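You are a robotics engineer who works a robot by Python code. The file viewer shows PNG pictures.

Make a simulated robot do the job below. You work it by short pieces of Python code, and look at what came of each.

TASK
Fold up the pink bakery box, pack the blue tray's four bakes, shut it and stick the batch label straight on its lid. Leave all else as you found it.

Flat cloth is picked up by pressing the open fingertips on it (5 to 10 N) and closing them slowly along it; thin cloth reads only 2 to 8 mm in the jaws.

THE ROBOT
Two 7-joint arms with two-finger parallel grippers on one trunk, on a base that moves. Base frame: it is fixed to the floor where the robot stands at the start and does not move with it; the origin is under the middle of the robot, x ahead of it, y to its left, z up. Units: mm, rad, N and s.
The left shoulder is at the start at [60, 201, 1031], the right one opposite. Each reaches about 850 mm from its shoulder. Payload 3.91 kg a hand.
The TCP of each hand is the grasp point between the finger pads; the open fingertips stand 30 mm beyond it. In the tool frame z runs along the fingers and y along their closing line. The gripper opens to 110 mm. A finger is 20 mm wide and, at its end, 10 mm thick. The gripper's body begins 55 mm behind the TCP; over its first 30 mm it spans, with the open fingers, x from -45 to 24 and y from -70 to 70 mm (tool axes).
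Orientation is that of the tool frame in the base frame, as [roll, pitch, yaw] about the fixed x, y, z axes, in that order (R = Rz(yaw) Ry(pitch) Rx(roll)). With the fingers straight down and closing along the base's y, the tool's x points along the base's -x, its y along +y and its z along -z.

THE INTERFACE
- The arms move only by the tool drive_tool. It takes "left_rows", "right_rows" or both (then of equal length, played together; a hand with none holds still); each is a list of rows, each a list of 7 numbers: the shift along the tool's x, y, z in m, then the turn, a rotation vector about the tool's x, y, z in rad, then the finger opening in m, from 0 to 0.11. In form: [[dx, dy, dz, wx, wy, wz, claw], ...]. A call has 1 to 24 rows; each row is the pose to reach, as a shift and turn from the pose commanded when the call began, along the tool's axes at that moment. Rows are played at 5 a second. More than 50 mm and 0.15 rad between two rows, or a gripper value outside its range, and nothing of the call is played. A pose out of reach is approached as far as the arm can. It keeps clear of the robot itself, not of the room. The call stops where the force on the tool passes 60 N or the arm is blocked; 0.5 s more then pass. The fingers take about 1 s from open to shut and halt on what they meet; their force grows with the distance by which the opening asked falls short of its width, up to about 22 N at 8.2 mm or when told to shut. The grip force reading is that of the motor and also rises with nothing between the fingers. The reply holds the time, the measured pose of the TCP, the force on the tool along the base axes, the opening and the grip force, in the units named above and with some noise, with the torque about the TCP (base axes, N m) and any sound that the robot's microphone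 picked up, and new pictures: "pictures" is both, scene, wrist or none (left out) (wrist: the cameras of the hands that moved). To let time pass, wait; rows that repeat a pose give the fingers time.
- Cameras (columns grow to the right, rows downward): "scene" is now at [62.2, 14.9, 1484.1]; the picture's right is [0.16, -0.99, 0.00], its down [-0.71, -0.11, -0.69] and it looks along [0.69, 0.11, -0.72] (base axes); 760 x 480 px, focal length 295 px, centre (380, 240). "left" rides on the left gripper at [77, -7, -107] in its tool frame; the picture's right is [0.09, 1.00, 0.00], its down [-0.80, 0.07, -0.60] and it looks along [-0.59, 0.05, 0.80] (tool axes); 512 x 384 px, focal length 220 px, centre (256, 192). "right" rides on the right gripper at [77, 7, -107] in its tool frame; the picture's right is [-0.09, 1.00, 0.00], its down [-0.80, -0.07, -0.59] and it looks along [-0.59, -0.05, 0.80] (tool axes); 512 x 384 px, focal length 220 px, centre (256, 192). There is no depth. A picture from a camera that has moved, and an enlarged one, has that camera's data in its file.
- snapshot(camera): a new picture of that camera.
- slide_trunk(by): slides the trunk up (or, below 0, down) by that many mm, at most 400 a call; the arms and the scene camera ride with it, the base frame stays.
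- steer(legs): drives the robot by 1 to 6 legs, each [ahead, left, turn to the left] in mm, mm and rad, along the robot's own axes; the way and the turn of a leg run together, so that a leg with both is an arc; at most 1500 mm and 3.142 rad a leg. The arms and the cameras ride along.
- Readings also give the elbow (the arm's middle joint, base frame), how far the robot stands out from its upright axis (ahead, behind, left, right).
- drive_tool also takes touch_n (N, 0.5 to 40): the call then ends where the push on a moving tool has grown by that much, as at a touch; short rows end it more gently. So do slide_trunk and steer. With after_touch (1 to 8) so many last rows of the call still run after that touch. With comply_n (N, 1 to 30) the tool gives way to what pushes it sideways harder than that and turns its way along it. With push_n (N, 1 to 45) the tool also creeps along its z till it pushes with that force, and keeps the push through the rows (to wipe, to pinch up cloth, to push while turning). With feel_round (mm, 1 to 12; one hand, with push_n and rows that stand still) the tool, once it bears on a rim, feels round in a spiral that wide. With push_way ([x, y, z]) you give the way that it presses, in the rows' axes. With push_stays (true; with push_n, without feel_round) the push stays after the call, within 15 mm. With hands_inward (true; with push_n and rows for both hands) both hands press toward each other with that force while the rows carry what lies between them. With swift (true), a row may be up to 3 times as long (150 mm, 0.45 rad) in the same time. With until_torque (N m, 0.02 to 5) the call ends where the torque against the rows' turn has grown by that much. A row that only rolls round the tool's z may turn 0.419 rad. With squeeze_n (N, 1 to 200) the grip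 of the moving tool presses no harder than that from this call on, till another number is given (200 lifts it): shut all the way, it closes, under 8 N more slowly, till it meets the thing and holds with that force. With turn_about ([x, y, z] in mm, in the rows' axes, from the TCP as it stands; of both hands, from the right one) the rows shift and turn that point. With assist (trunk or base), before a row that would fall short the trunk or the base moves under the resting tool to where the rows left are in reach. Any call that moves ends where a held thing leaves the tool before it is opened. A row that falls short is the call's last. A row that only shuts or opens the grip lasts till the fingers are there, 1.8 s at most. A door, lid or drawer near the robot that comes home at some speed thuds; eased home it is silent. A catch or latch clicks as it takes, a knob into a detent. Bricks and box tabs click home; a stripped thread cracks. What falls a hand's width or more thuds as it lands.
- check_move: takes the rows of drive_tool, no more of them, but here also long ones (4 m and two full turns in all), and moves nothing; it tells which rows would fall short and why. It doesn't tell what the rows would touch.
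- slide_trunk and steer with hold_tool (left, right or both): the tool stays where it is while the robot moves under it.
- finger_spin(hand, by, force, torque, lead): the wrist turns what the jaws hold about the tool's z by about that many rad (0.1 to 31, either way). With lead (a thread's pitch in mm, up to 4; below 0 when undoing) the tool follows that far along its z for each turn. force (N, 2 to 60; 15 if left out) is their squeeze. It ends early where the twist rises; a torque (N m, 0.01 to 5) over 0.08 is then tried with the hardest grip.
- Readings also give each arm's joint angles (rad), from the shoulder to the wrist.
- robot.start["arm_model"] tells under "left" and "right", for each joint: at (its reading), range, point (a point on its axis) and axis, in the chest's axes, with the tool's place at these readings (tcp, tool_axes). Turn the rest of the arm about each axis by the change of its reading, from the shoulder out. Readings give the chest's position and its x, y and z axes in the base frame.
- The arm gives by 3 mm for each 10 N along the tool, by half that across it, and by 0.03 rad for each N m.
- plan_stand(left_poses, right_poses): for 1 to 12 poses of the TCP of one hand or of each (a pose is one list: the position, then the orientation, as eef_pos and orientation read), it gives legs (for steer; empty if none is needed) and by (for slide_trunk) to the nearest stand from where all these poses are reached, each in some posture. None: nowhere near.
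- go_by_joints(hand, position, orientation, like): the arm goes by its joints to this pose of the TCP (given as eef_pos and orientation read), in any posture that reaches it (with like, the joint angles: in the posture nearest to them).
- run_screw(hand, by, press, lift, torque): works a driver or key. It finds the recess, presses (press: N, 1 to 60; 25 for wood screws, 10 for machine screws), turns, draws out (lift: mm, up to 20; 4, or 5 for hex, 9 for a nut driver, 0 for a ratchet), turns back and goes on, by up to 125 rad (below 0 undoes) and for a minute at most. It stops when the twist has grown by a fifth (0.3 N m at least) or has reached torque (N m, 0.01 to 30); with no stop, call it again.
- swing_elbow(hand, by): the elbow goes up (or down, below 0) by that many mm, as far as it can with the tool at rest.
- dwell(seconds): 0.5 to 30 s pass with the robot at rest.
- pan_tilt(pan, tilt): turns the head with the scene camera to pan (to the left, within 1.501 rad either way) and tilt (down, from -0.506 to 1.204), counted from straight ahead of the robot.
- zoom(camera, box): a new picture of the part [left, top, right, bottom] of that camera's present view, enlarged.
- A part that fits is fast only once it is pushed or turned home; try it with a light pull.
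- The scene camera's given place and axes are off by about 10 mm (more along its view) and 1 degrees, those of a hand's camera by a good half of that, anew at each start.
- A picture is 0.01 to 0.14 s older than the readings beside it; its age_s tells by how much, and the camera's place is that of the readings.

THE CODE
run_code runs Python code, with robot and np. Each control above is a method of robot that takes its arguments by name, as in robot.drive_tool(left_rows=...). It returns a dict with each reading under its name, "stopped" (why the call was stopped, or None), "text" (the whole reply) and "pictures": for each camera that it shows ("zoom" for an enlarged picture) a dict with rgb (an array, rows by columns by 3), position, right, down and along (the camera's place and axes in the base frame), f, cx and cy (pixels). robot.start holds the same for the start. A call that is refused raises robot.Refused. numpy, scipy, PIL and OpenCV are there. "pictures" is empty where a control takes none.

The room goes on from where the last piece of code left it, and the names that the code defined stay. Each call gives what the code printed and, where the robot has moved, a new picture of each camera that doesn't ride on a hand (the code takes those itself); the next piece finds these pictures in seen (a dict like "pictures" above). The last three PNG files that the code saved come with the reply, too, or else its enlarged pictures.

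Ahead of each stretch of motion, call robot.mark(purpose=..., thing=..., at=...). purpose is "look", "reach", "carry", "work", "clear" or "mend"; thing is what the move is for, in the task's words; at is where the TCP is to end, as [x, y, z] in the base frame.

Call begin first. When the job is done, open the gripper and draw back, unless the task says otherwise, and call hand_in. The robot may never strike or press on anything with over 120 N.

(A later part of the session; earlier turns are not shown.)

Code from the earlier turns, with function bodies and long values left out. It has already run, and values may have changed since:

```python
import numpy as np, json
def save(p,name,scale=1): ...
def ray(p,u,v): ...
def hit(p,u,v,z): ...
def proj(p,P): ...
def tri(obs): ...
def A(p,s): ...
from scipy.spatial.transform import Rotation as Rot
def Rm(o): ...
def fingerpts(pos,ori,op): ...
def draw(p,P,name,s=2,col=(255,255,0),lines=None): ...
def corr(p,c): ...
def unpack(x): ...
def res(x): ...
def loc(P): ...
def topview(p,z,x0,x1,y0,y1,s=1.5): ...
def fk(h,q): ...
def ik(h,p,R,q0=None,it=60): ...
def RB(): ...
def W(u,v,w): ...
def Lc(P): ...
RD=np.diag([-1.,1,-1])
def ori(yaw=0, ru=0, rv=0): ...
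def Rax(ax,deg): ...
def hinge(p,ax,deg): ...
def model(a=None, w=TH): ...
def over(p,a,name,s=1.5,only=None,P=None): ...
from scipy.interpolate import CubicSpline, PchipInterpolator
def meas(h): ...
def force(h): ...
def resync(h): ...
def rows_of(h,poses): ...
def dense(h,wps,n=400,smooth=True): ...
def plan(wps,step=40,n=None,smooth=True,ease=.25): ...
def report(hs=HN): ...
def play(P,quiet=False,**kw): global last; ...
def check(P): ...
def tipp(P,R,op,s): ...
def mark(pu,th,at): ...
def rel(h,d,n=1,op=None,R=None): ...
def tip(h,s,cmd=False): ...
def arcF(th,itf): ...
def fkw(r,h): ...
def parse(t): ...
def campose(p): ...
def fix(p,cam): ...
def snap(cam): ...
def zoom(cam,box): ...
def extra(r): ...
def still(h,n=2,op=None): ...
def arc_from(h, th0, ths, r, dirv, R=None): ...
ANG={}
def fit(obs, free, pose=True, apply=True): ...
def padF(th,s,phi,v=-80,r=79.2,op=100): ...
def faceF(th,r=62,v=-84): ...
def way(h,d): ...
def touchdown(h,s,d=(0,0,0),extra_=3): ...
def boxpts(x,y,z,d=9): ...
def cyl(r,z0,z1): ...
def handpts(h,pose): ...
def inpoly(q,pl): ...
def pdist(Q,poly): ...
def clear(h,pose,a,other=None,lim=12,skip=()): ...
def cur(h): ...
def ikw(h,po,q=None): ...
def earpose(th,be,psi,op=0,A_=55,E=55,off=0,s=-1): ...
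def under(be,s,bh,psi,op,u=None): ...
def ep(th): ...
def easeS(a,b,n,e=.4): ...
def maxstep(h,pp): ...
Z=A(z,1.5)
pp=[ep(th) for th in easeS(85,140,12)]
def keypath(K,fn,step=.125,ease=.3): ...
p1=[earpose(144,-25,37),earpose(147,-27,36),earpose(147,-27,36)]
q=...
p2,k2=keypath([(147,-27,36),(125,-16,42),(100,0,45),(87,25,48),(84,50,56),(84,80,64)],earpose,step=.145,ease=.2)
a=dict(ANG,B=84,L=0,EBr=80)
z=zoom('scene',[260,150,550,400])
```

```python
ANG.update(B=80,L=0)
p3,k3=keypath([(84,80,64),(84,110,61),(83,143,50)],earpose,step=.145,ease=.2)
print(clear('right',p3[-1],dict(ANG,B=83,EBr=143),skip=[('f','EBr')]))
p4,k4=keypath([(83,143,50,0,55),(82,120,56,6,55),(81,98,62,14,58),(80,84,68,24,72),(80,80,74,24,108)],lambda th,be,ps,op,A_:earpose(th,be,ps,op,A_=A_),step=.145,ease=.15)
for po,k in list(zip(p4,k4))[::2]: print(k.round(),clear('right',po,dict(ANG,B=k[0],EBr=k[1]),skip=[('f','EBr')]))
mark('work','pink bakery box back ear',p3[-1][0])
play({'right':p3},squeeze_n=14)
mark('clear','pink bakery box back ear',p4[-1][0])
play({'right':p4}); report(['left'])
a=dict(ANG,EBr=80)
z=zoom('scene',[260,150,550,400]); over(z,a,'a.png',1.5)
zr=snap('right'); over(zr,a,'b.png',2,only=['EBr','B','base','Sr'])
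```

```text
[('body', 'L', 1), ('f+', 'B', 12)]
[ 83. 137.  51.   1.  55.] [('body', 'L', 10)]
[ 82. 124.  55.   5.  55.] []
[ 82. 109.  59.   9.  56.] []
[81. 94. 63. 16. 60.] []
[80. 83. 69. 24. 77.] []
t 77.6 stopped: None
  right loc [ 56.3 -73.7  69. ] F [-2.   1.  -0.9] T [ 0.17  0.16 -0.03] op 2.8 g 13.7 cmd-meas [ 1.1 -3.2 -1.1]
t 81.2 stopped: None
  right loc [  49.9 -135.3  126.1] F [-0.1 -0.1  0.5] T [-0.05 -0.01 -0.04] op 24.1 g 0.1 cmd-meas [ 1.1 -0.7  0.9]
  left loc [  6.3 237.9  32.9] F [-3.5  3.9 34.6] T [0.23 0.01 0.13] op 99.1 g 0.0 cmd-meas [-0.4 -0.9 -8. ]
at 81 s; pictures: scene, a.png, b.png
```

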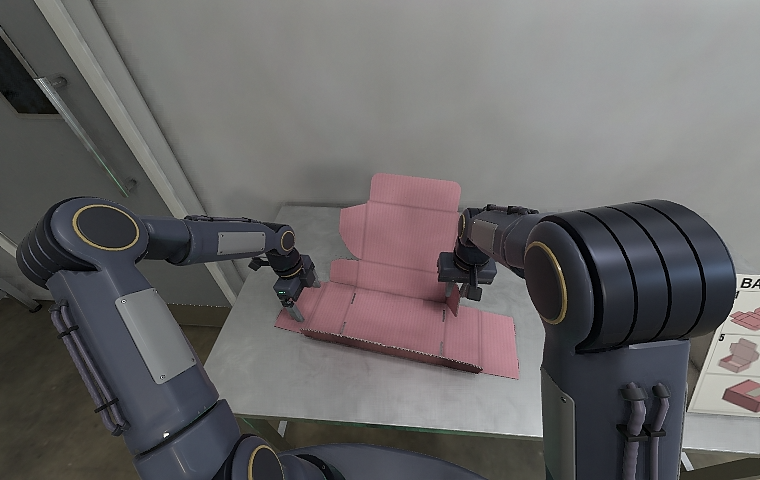

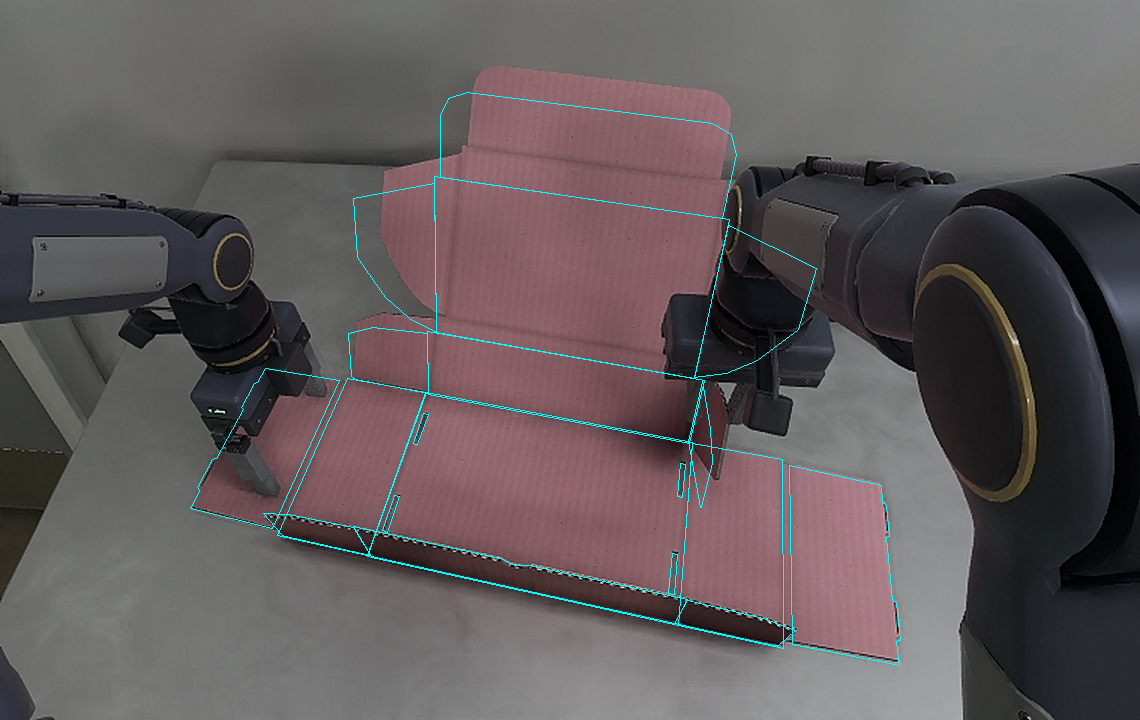

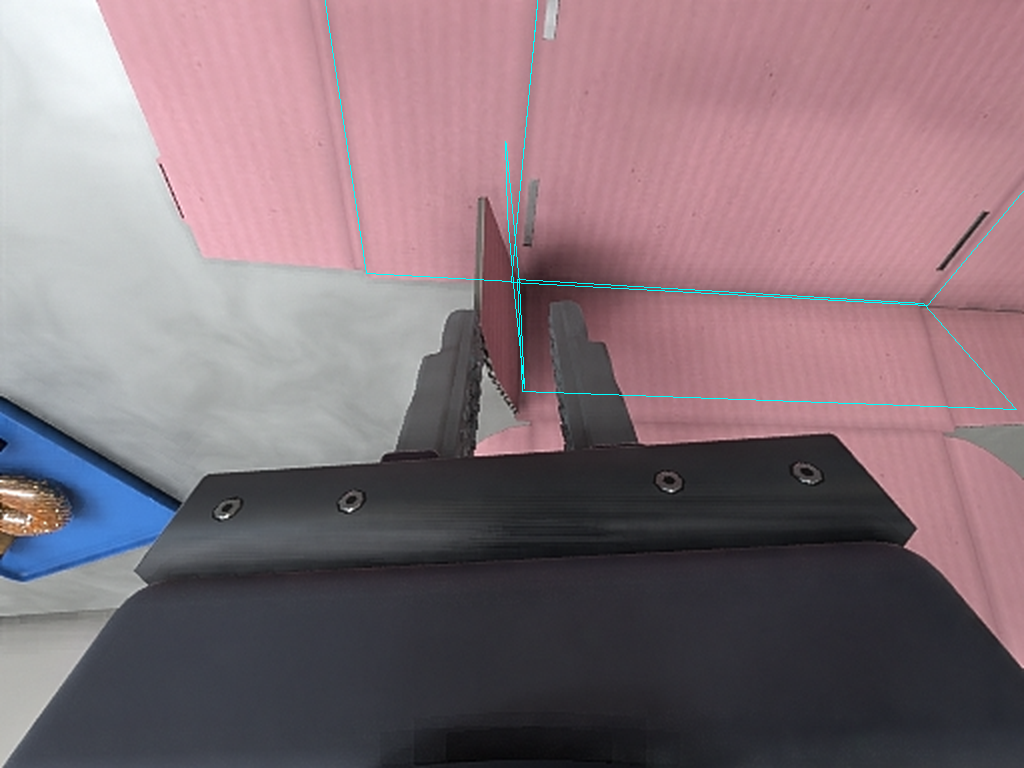

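```python
Z=A(z,1.5); Y=A(zr,2)
fit([(*Z(462,146),'L',2),(*Z(728,181),'L',1),(*Z(384,171),'Wl',4),(*Y(483,199),'EBr',5),(*Y(521,421),'B',1),(*Y(948,431),'B',2),(*Z(898,660),'Ir',1),(*Z(191,509),'Il',1),(*Z(882,483),'Ir',10),(*Y(202,258),'Ir',10)],['B','L','EBr'])
print(clear('right',(*meas('right'),24),ANG))
z=zoom('right',[200,80,340,230]); over(z,ANG,'a.png',2,only=['EBr','B'])
z=zoom('scene',[410,240,510,330]); save(z,'b.png',1.5)
over(snap('left'),ANG,'c.png',2)
```

```text
shift [ 1.2 -0.7  0.3] {'B': 55.7, 'L': 4.9, 'EBr': 73.4} res [0.2 1.5 0.3 3.  3.2 2.3 2.  0.7 0.9 0.9]
[('f-', 'EBr', 1)]
at 81 s; pictures: a.png, b.png, c.png
```

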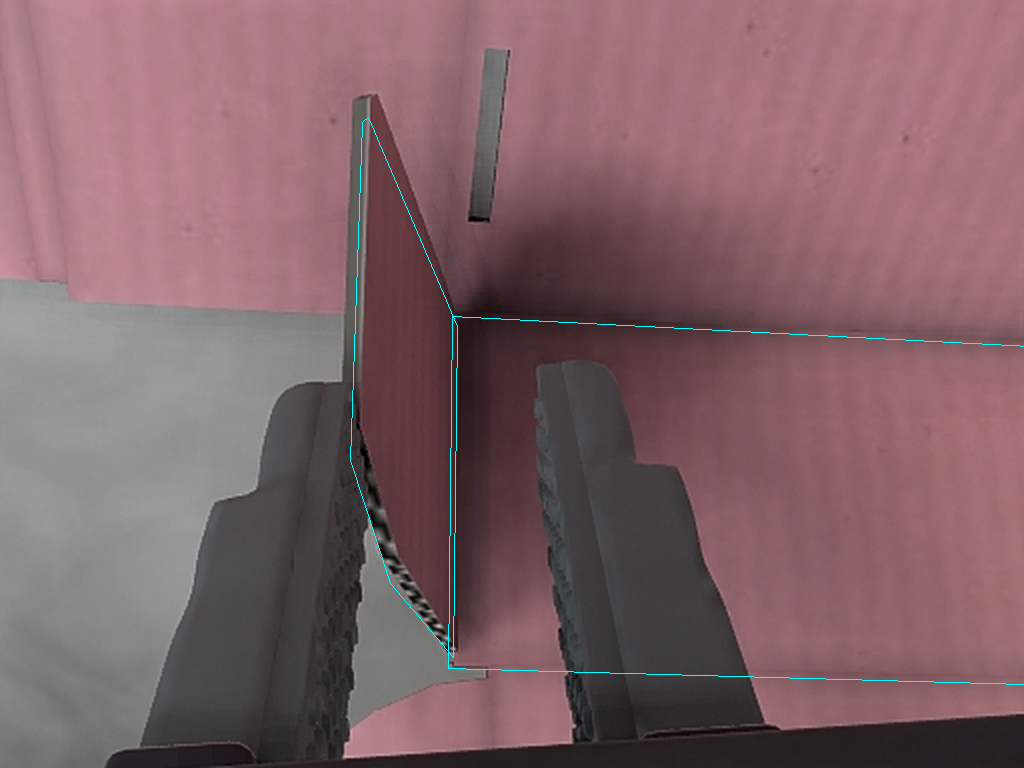

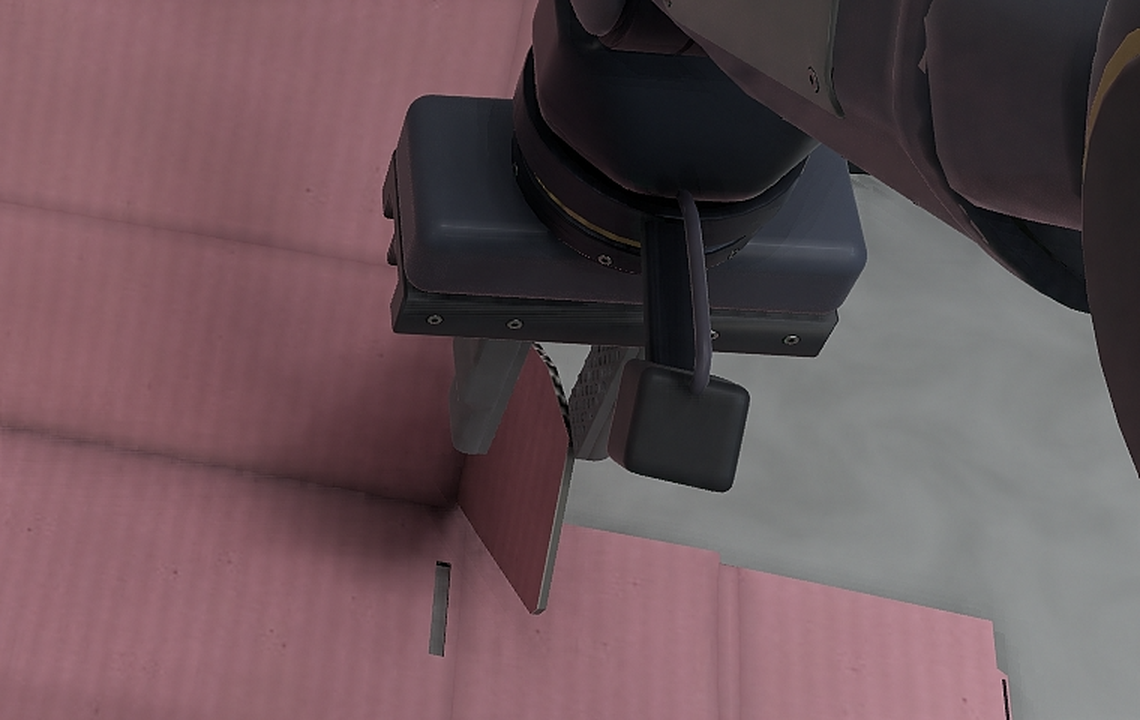

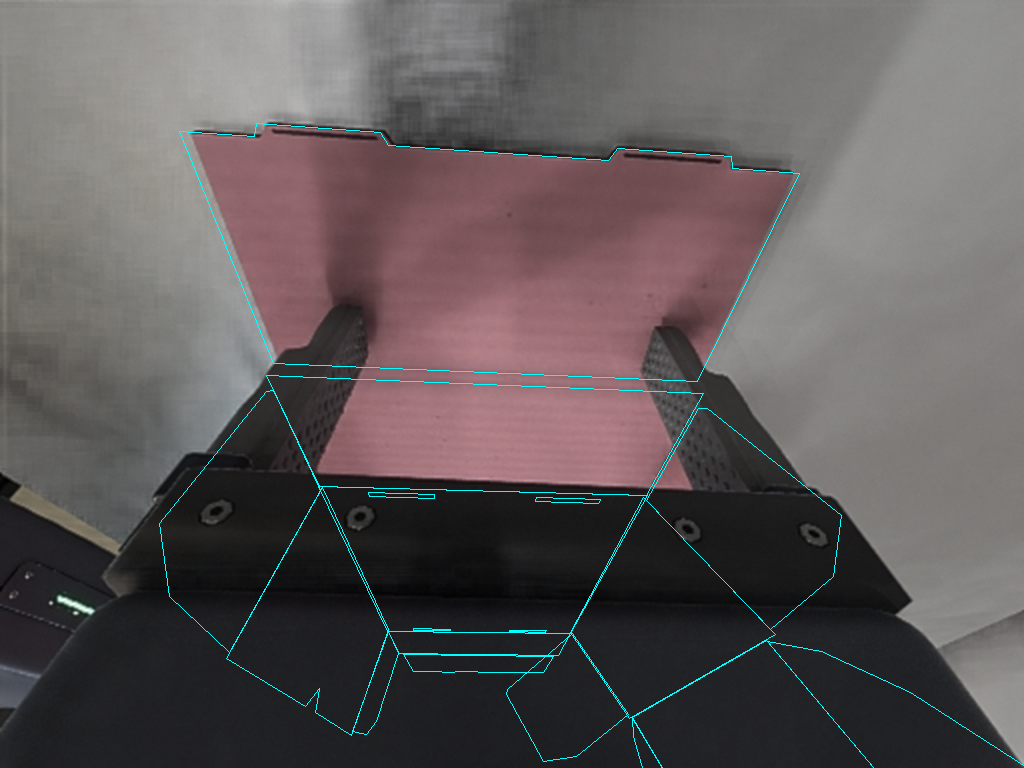

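```python
ANG.update(B=58,L=1,EBr=72); resync('right')
f5=lambda th,be,ps,op,A_,E:earpose(th,be,ps,op,A_=A_,E=E)
P=plan({'right':[f5(64,77,80,24,88,58),f5(60,76,82,22,55,58),f5(60,76,82,14,27,58)]},step=30)
p5=P['right']+[f5(60,76,82,0,26.5,58)]
p6,k6=keypath([(60,76,82,0,26.5,58),(75,84,82,0,26.5,58),(89.5,90,82,0,26.5,58)],f5,step=.12,ease=.3)
for po in P['right'][::2]+[P['right'][-1]]: print(clear('right',po,ANG,skip=[('f','EBr')]),end=' ')
print(clear('right',p6[-1],dict(ANG,B=90,EBr=90),skip=[('f','EBr')])); check({'right':p5+p6})
```

```text
[] [] [] [] [] [('f+', 'table', 7), ('f-', 'table', 7)]
16 rows; every row is in reach
at 81 s; pictures: scene
```

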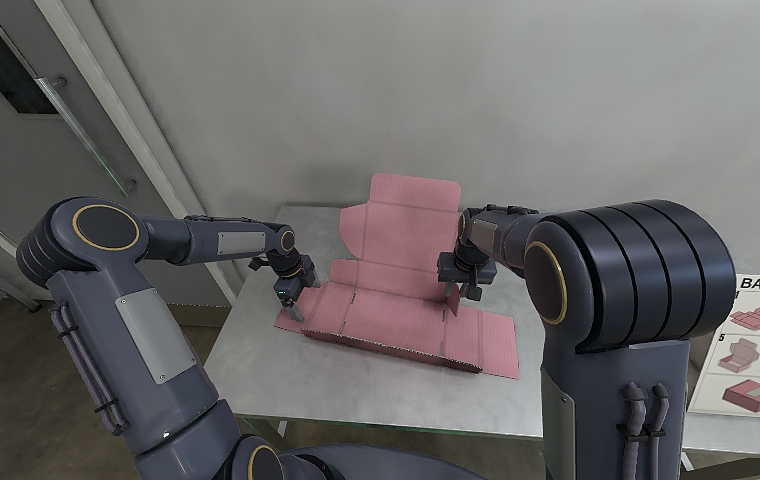

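```python
mark('reach','pink bakery box back ear',p5[-1][0])
play({'right':p5},squeeze_n=200)
mark('work','pink bakery box back wall (hold upright)',p6[-1][0])
play({'right':p6})
play({'right':still('right',3)},push_n=35,push_stays=True); print(tip('right',1)); report(['left'])
ANG.update(B=90,L=0,EBr=90)
z=zoom('scene',[260,150,550,400]); over(z,ANG,'a.png',1.5)
zr=snap('right'); over(zr,ANG,'b.png',2,only=['EBr','B','base','Sr'])
```

```text
t 83.8 stopped: None
  right loc [  56.4 -139.2   62.2] F [-0.8  2.   1.1] T [0.12 0.04 0.01] op 2.8 g 22.0 cmd-meas [-1.6 -1.2 -0.6]
t 85.6 stopped: None
  right loc [  26.3 -124.9   40.9] F [-0.9  0.8  2.7] T [ 0.02 -0.07  0.06] op 2.7 g 22.0 cmd-meas [ 1.2 -1.1 -2.7]
t 86.6 stopped: None
  | left_mean force: [0.02, 3.17, 33.0]
  | right_mean force: [-7.99, 1.91, 16.05]
  right loc [  27.2 -125.7   34.7] F [-9.5 -0.7 21.6] T [-0.08 -0.08  0.07] op 2.5 g 22.3 cmd-meas [ 1.9  0.1 -6.6]
[  31.462 -125.619    5.002]
  left loc [  6.3 238.2  32.9] F [-0.9  3.4 34.2] T [0.3  0.12 0.22] op 99.2 g 0.0 cmd-meas [-0.7 -0.8 -8. ]
at 87 s; pictures: scene, a.png, b.png
```

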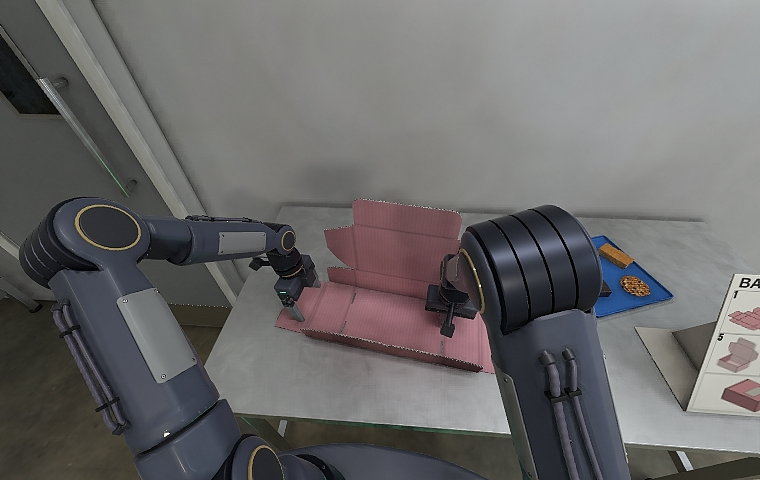

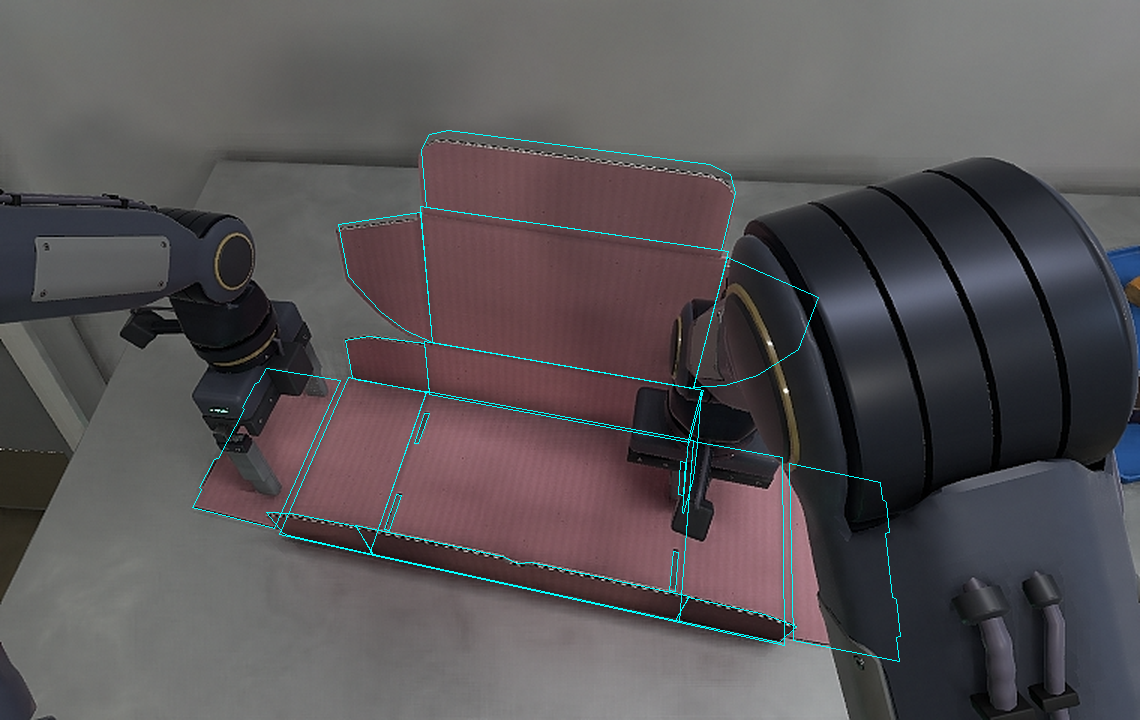

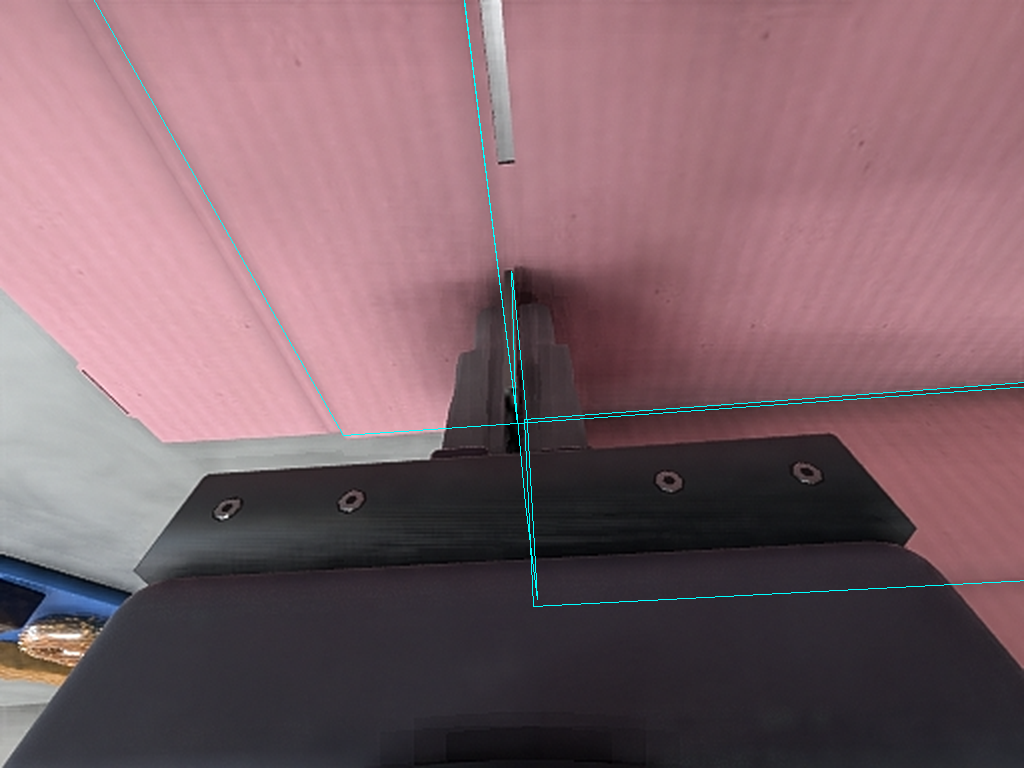

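```python
def lean(yaw,tilt,lam,s=1):
    # hand leaning by tilt toward lam (0: outward on side s, 90: toward the robot)
    l=np.radians(lam); d=np.array([-np.sin(l),s*np.cos(l),0]); ax=np.cross([0,0,1.],d)
    return RB()@Rot.from_rotvec(ax*np.radians(tilt)).as_matrix()@Rax('z',yaw)@RD
def tc(P,R,op=0): return (W(*P)-R@[0,0,30.],R,op)
def colF(bc,r,w,s=1,yaw=-90,tilt=8):
    b=np.radians(bc); return tc((-86.5-0.19*w+r*np.sin(b),s*(126+r*np.cos(b)),w),lean(yaw,tilt,0,s))
R8=lean(-90,8,0)
wp=[tc((-10,246,14),lean(-90,10,0),85),tc((-75,240,26),R8,25),tc((-116,226,26),R8,0),colF(-24,68,26)]+[colF(b,65,26) for b in (0,25,50,75,100,120,136)]
P=plan({'left':wp},step=24)
for po in P['left']: print(clear('left',po,ANG,cur('right'),lim=8,skip=[]),end=' ')
check(P)
```

```text
[('f+', 'table', 3), ('f-', 'table', 4)] [] [] [] [] [] [] [] [('f+', 'EFl', 4)] [('f+', 'EFl', -1), ('f-', 'EFl', 4)] [('f+', 'EFl', 8), ('f-', 'EFl', -1)] [] [] [] [] [] [] [] [] 19 rows; every row is in reach
at 87 s; pictures: scene
```

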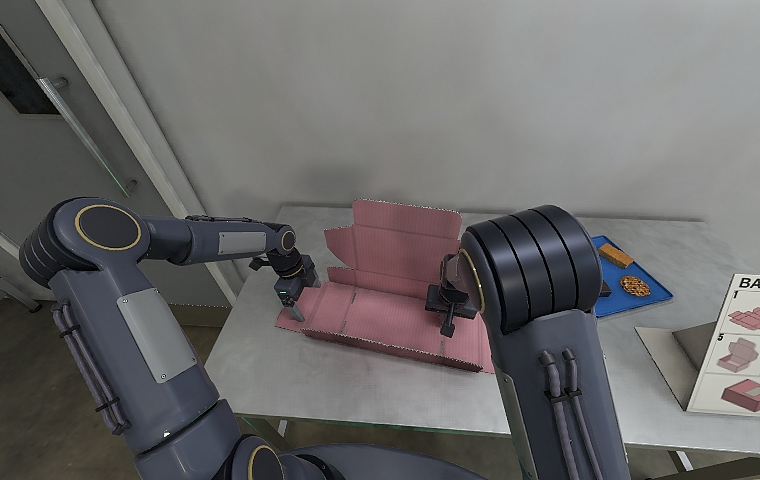

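```python
mark('work','pink bakery box front left ear',P['left'][-1][0])
play(P)
last=robot.dwell(seconds=2.5); extra(last); report()
z=zoom('scene',[280,270,440,380]); over(z,dict(ANG,EFl=148),'a.png',1.5,only=['F','EFl','base','Sl'])
zl=snap('left'); over(zl,dict(ANG,EFl=148),'b.png',2,only=['F','EFl','base','Sl'])
```

```text
t 91.5 stopped: None
  left loc [-46.1  82.7  50.7] F [-0.1  1.2  0.8] T [ 0.03 -0.02 -0.03] op 0.0 g 17.4 cmd-meas [-0.2  0.8  5. ]
  | left_mean force: [0.45, 0.35, 0.56]
  | right_mean force: [-9.27, 0.55, 34.5]
  left loc [-46.1  82.6  50.6] F [1.8 0.4 0.8] T [-0.    0.01  0.02] op 0.0 g 17.4 cmd-meas [-0.2  0.9  5.1]
  right loc [  29.  -123.9   32.7] F [-8.8 -1.  34.5] T [-0.12  0.08  0.1 ] op 2.5 g 21.7 cmd-meas [ 0.1 -1.7 -4.6]
at 94 s; pictures: scene, a.png, b.png
```

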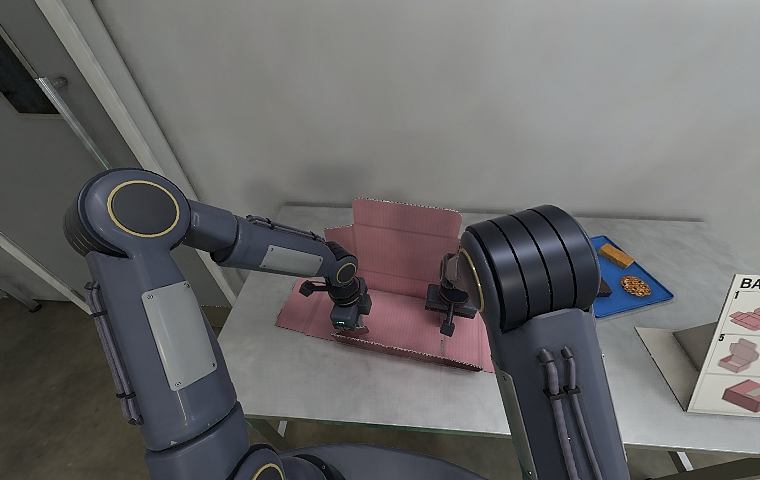

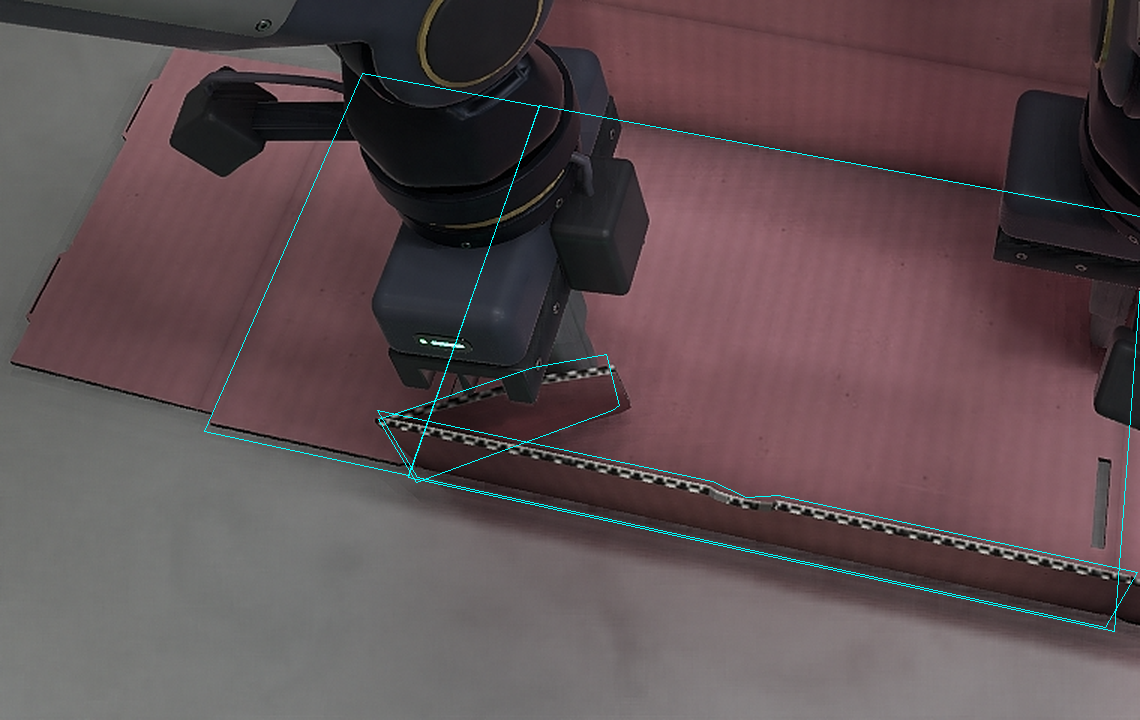

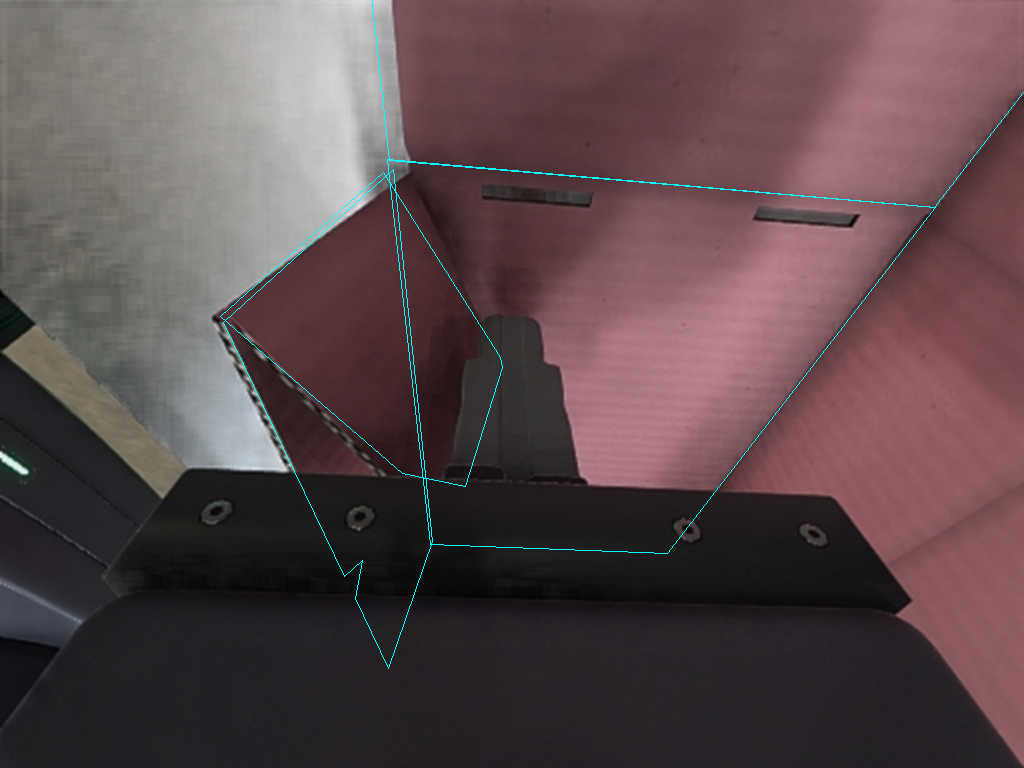

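```python
Z=A(z,1.5); Y=A(zl,2); ANG['EFl']=148
fit([(*Y(483,191),'slotl-1',(1,2)),(*Y(592,199),'slotl-1',(0,3)),(*Y(756,213),'slotl1',(0,3)),(*Y(856,221),'slotl1',(1,2)),(*Y(217,318),'F',5),(*Z(11,363),'Il',1),(*Z(1104,459),'slotr-1',(0,3)),(*Z(1098,547),'slotr-1',(1,2)),(*Z(707,487),'F',4),(*Z(777,502),'F',2),(*Z(613,367),'EFl',3)],['F','EFl'])
resync('left')
def colB(bc,r,w,tilt,lam,yaw=-90,s=1):
    b=np.radians(bc); return tc((86.5-r*np.sin(b),s*(126+r*np.cos(b)),w),lean(yaw,tilt,lam,s))
ANG.update(F=78,EFl=80,B=91)
wp=[colF(112,67,24),colF(88,68,26),tc((-8,185,32),lean(-90,18,0)),tc((55,228,40),lean(-90,34,0)),tc((98,224,44),lean(-90,42,0)),colB(-16,66,44,42,0),
 colB(10,63,44,42,0),colB(35,63,43,38,5),colB(60,63,42,30,25),colB(90,63,40,22,55),colB(118,64,40,20,75),colB(139,65,40,20,80)]
P=plan({'left':wp},step=27)
for po in P['left']: print(clear('left',po,ANG,cur('right'),lim=8,skip=[('f','EBl')]),end=' ')
check(P)
```

```text
shift [ 3.8 -0.1  0.2] {'F': 75.3, 'EFl': 151.7} res [0.7 0.6 0.7 1.7 0.2 1.2 1.  0.7 1.3 0.5 1.6]
[] [] [('f+', 'EFl', 3), ('f-', 'EFl', 0)] [('f+', 'EFl', -1), ('f-', 'EFl', -1)] [('f+', 'EFl', 0), ('f-', 'EFl', 1)] [] [] [] [] [] [] [] [] [] [] [] [] [] [] [] [] [] [] [] [] [] [] 27 rows; every row is in reach
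at 94 s; pictures: scene
```

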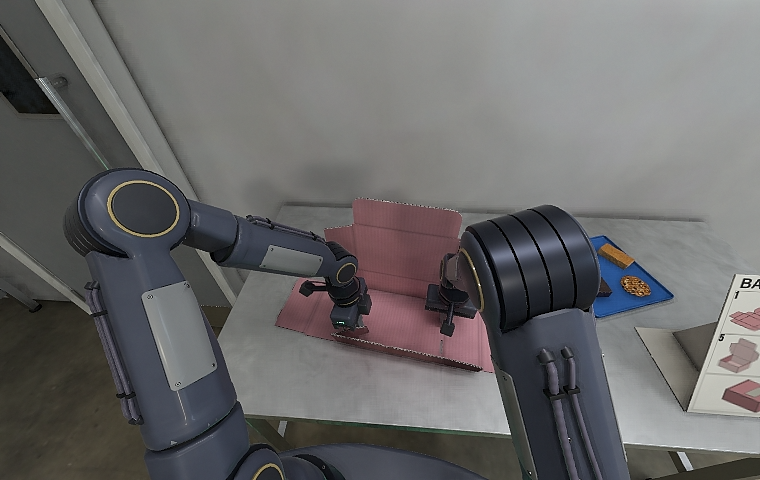

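```python
mark('work','pink bakery box back left ear',P['left'][-1][0])
play(P)
last=robot.dwell(seconds=2.5); extra(last); report()
z=zoom('scene',[280,240,440,380]); over(z,dict(ANG,EBl=150),'a.png',1.5,only=['F','EFl','EBl','base','Sl'])
zl=snap('left'); over(zl,dict(ANG,EBl=150),'b.png',2,only=['F','EFl','EBl','base','Sl'])
```

```text
t 97.1 stopped: None
t 100.4 stopped: None
  left loc [33.1 77.  66.9] F [-0.2  0.1  0.4] T [0.04 0.03 0.  ] op 0.0 g 17.4 cmd-meas [0.6 1.7 1.3]
  | left_mean force: [-0.75, -0.25, 0.12]
  | right_mean force: [-8.39, 0.79, 34.23]
  left loc [33.1 76.7 67. ] F [-0.6 -1.3  0.6] T [ 0.01  0.01 -0.03] op 0.0 g 17.1 cmd-meas [0.7 2.  1.2]
  right loc [  25.2 -124.5   32.7] F [-8.3 -1.4 34.1] T [-0.11  0.15  0.03] op 2.5 g 21.5 cmd-meas [-0.2 -1.7 -4.6]
at 103 s; pictures: scene, a.png, b.png
```

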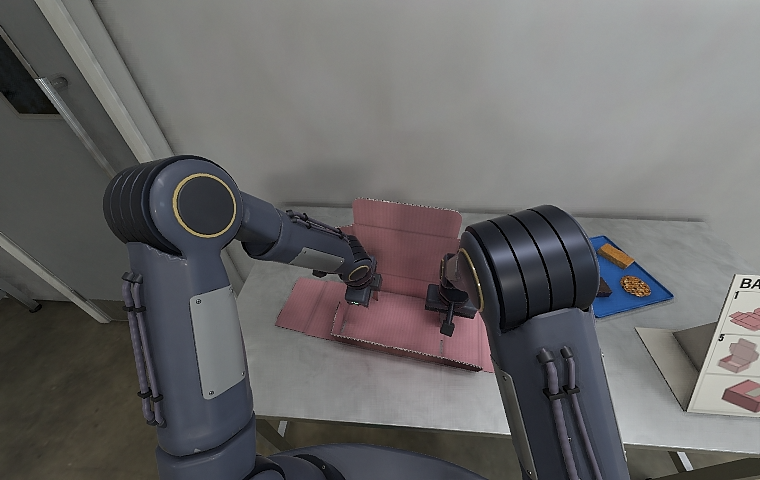

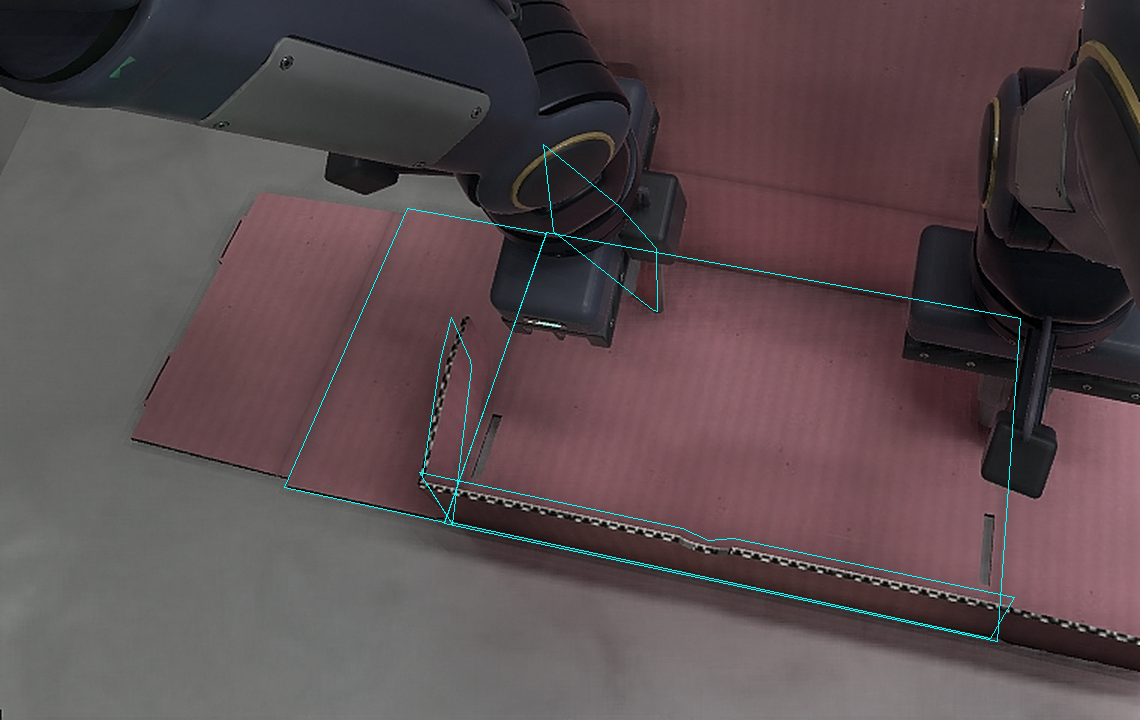

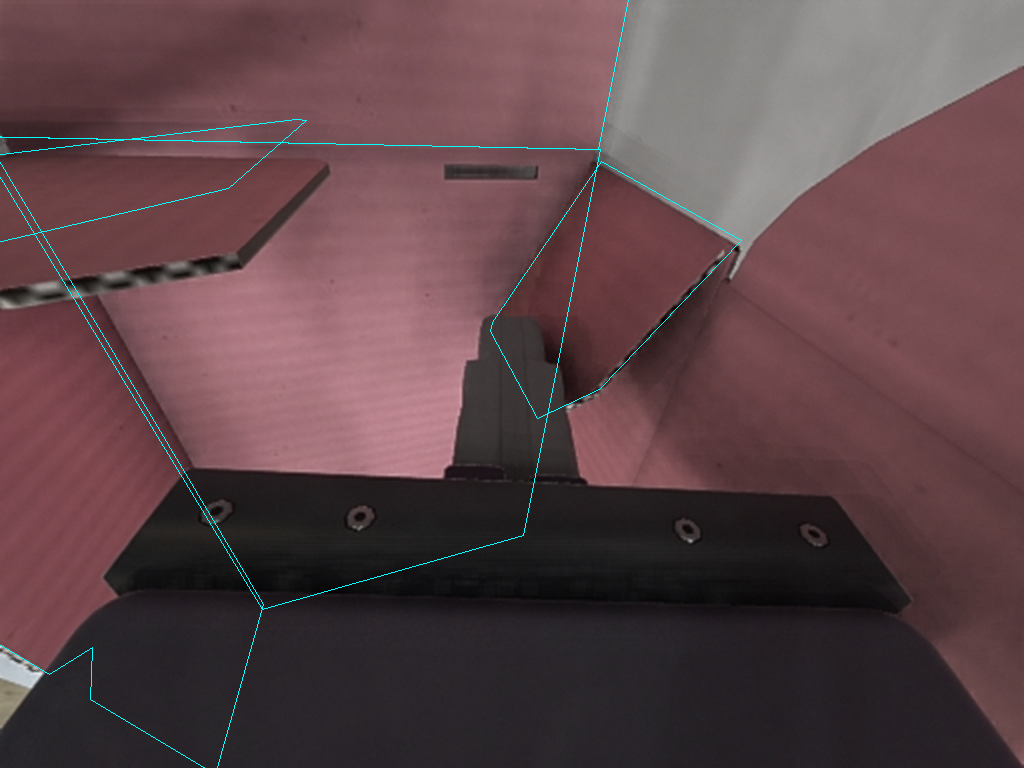

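```python
Z=A(z,1.5); Y=A(zl,2)
fit([(*Y(445,172),'slotl1',(0,3)),(*Y(538,172),'slotl1',(1,2)),(*Y(328,170),'EFl',4),(*Y(238,262),'EFl',3),(*Z(421,483),'F',5),(*Z(679,536),'F',4),(*Z(732,547),'F',2),(*Z(131,437),'Il',1),(*Z(258,193),'Il',10),(*Z(989,515),'slotr-1',(0,3))],['F','EFl'])
ANG['EBl']=86; resync('left')
RL=ori(0,-2.5,0)
wp=[colB(115,64,40,20,75),colB(88,64,40,18,55),tc((22,175,42),lean(-72,14,30),10),tc((10,238,40),lean(-35,6,0),60),tipp(W(5,304,20),RL,100,1),tipp(W(5,301,5),RL,100,1)]
P=plan({'left':wp},step=40)
for po in P['left']: print(clear('left',po,ANG,cur('right'),lim=6,skip=[('f','EBl')]),end=' ')
check(P); mark('reach','pink bakery box left side wall',P['left'][-1][0])
play(P); print(tip('left',1))
zl=snap('left'); over(zl,ANG,'b.png',2,only=['EFl','EBl','Il','Sl'])
z=zoom('scene',[270,240,440,380]); over(z,ANG,'a.png',1.5,only=['F','EFl','EBl','base','Sl'])
```

```text
shift [ 1.2 -0.2 -0. ] {'F': 75.1, 'EFl': 87.8} res [0.5 0.5 2.8 0.7 1.5 0.8 0.4 0.7 1.6 1.2]
[] [] [] [] [] [] [] [] [] [] [] [] [] [] [] [] [] [('f+', 'table', 5)] 18 rows; every row is in reach
t 107.3 stopped: None
  left loc [  4.4 253.7  37.8] F [ 0.2 -0.1 -1. ] T [ 0.02 -0.01  0.02] op 103.1 g 0.1 cmd-meas [ 0.6 -1.3 -0.6]
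[  4.452 302.237   5.552]
at 107 s; pictures: scene, b.png, a.png
```

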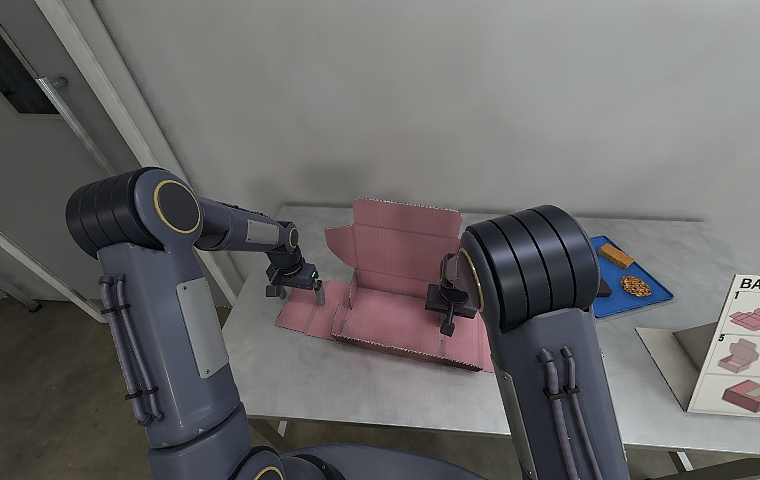

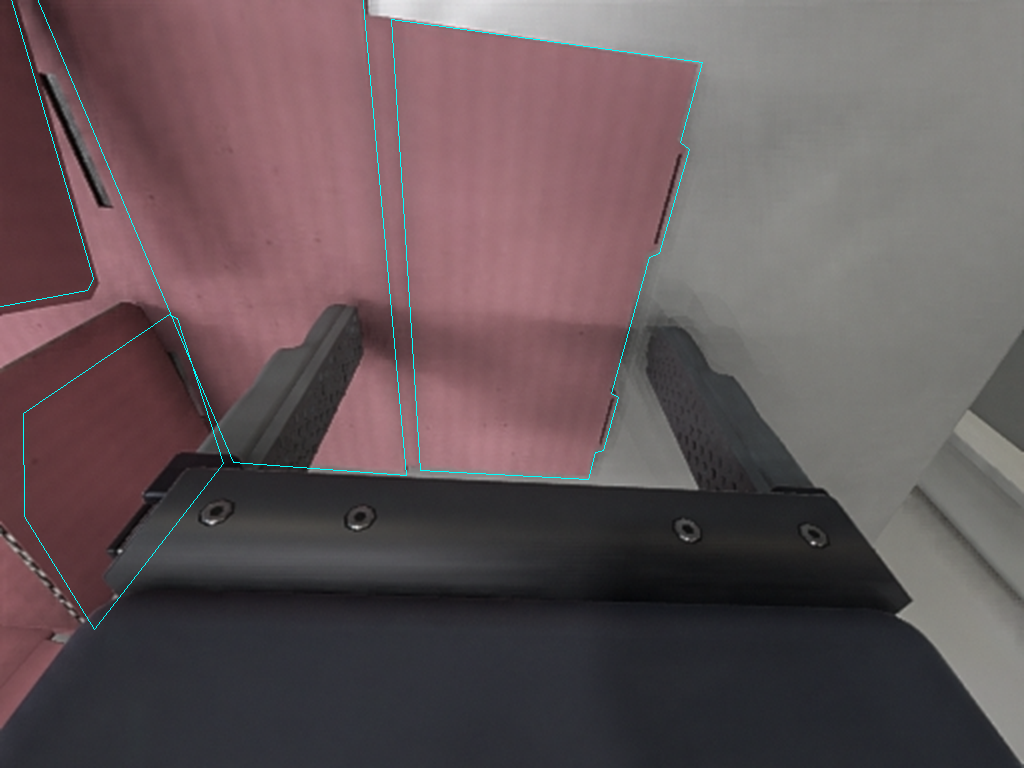

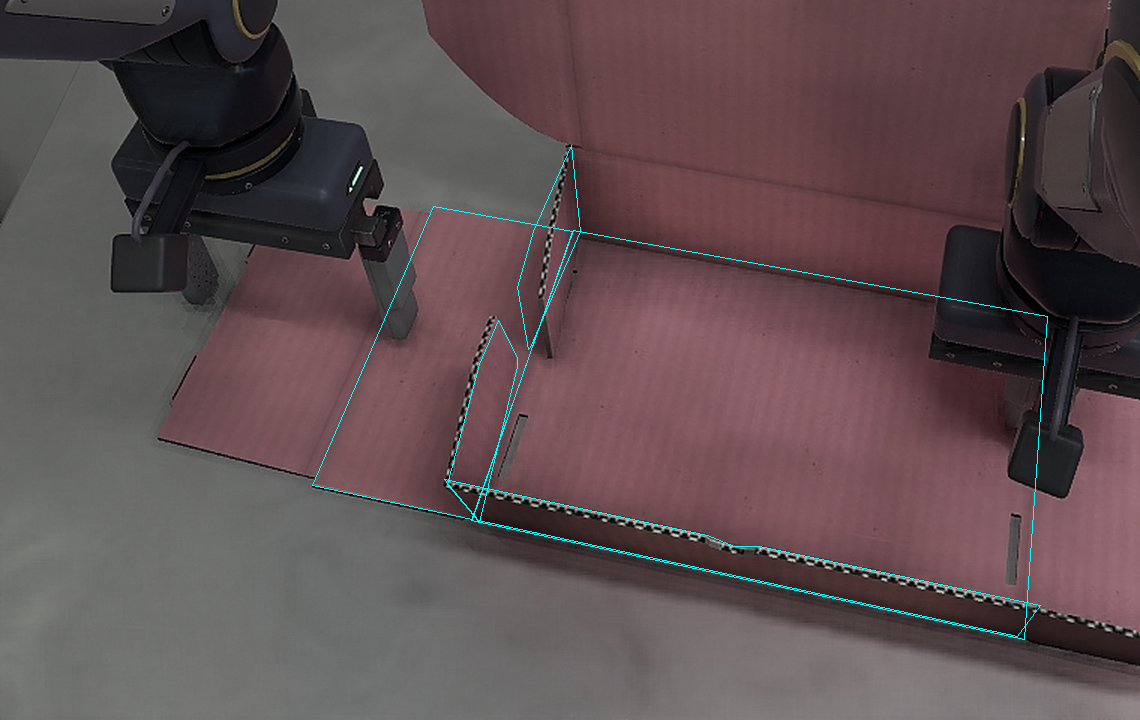

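```python
ANG['EBl']=94
mark('work','pink bakery box left side wall',tipp(W(5,265,95),RL,100,1)[0])
touchdown('left',1,(0,-3.5,0),extra_=2.5)
play({'left':rel('left',(0,-8,-0.6),6)},touch_n=4.5); print(tip('left',1))
pp=arc_from('left',0,[1,3,6,10,14.5,19,23.5,28,32],166,(0,-1,0))
play({'left':pp},push_n=5,push_way=way('left',(0,-np.cos(.2),-np.sin(.2)))); print(tip('left',1)); report(['right'])
z=zoom('scene',[250,220,440,380]); over(z,dict(ANG,Sl=32),'a.png',1.5,only=['F','Il','base','Sl'])
zl=snap('left'); over(zl,dict(ANG,Sl=32),'b.png',2,only=['Il','Sl'])
```

```text
t 109.2 stopped: stopped in row 7 (left hand): the force on the tool changed by as much as was asked; the commanded pose now lies on the row's line, as far along as the tool got
down [  5.7 299.3  -0.3] [-0.4  0.3  0.5]
t 111.2 stopped: stopped in row 6 (left hand): the force on the tool changed by as much as was asked; the commanded pose now lies on the row's line, as far along as the tool got
  left loc [  5.4 245.9  31.3] F [-0.1  1.7  0.5] T [0.05 0.05 0.02] op 100.4 g 0.8 cmd-meas [ 0.  -0.3 -0.2]
[  5.498 294.795  -0.509]
t 113.4 stopped: None
  left loc [  5.8 215.3 118.7] F [ 0.2  0.3 -0.1] T [0.01 0.01 0.  ] op 99.7 g 0.0 cmd-meas [0. 0. 0.]
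[  5.953 264.087  86.794]
  right loc [  24.5 -125.7   33.7] F [-6.9 -1.2 34.7] T [0.01 0.25 0.08] op 2.5 g 22.3 cmd-meas [-0.7 -0.4 -5.6]
at 113 s; pictures: scene, a.png, b.png
```

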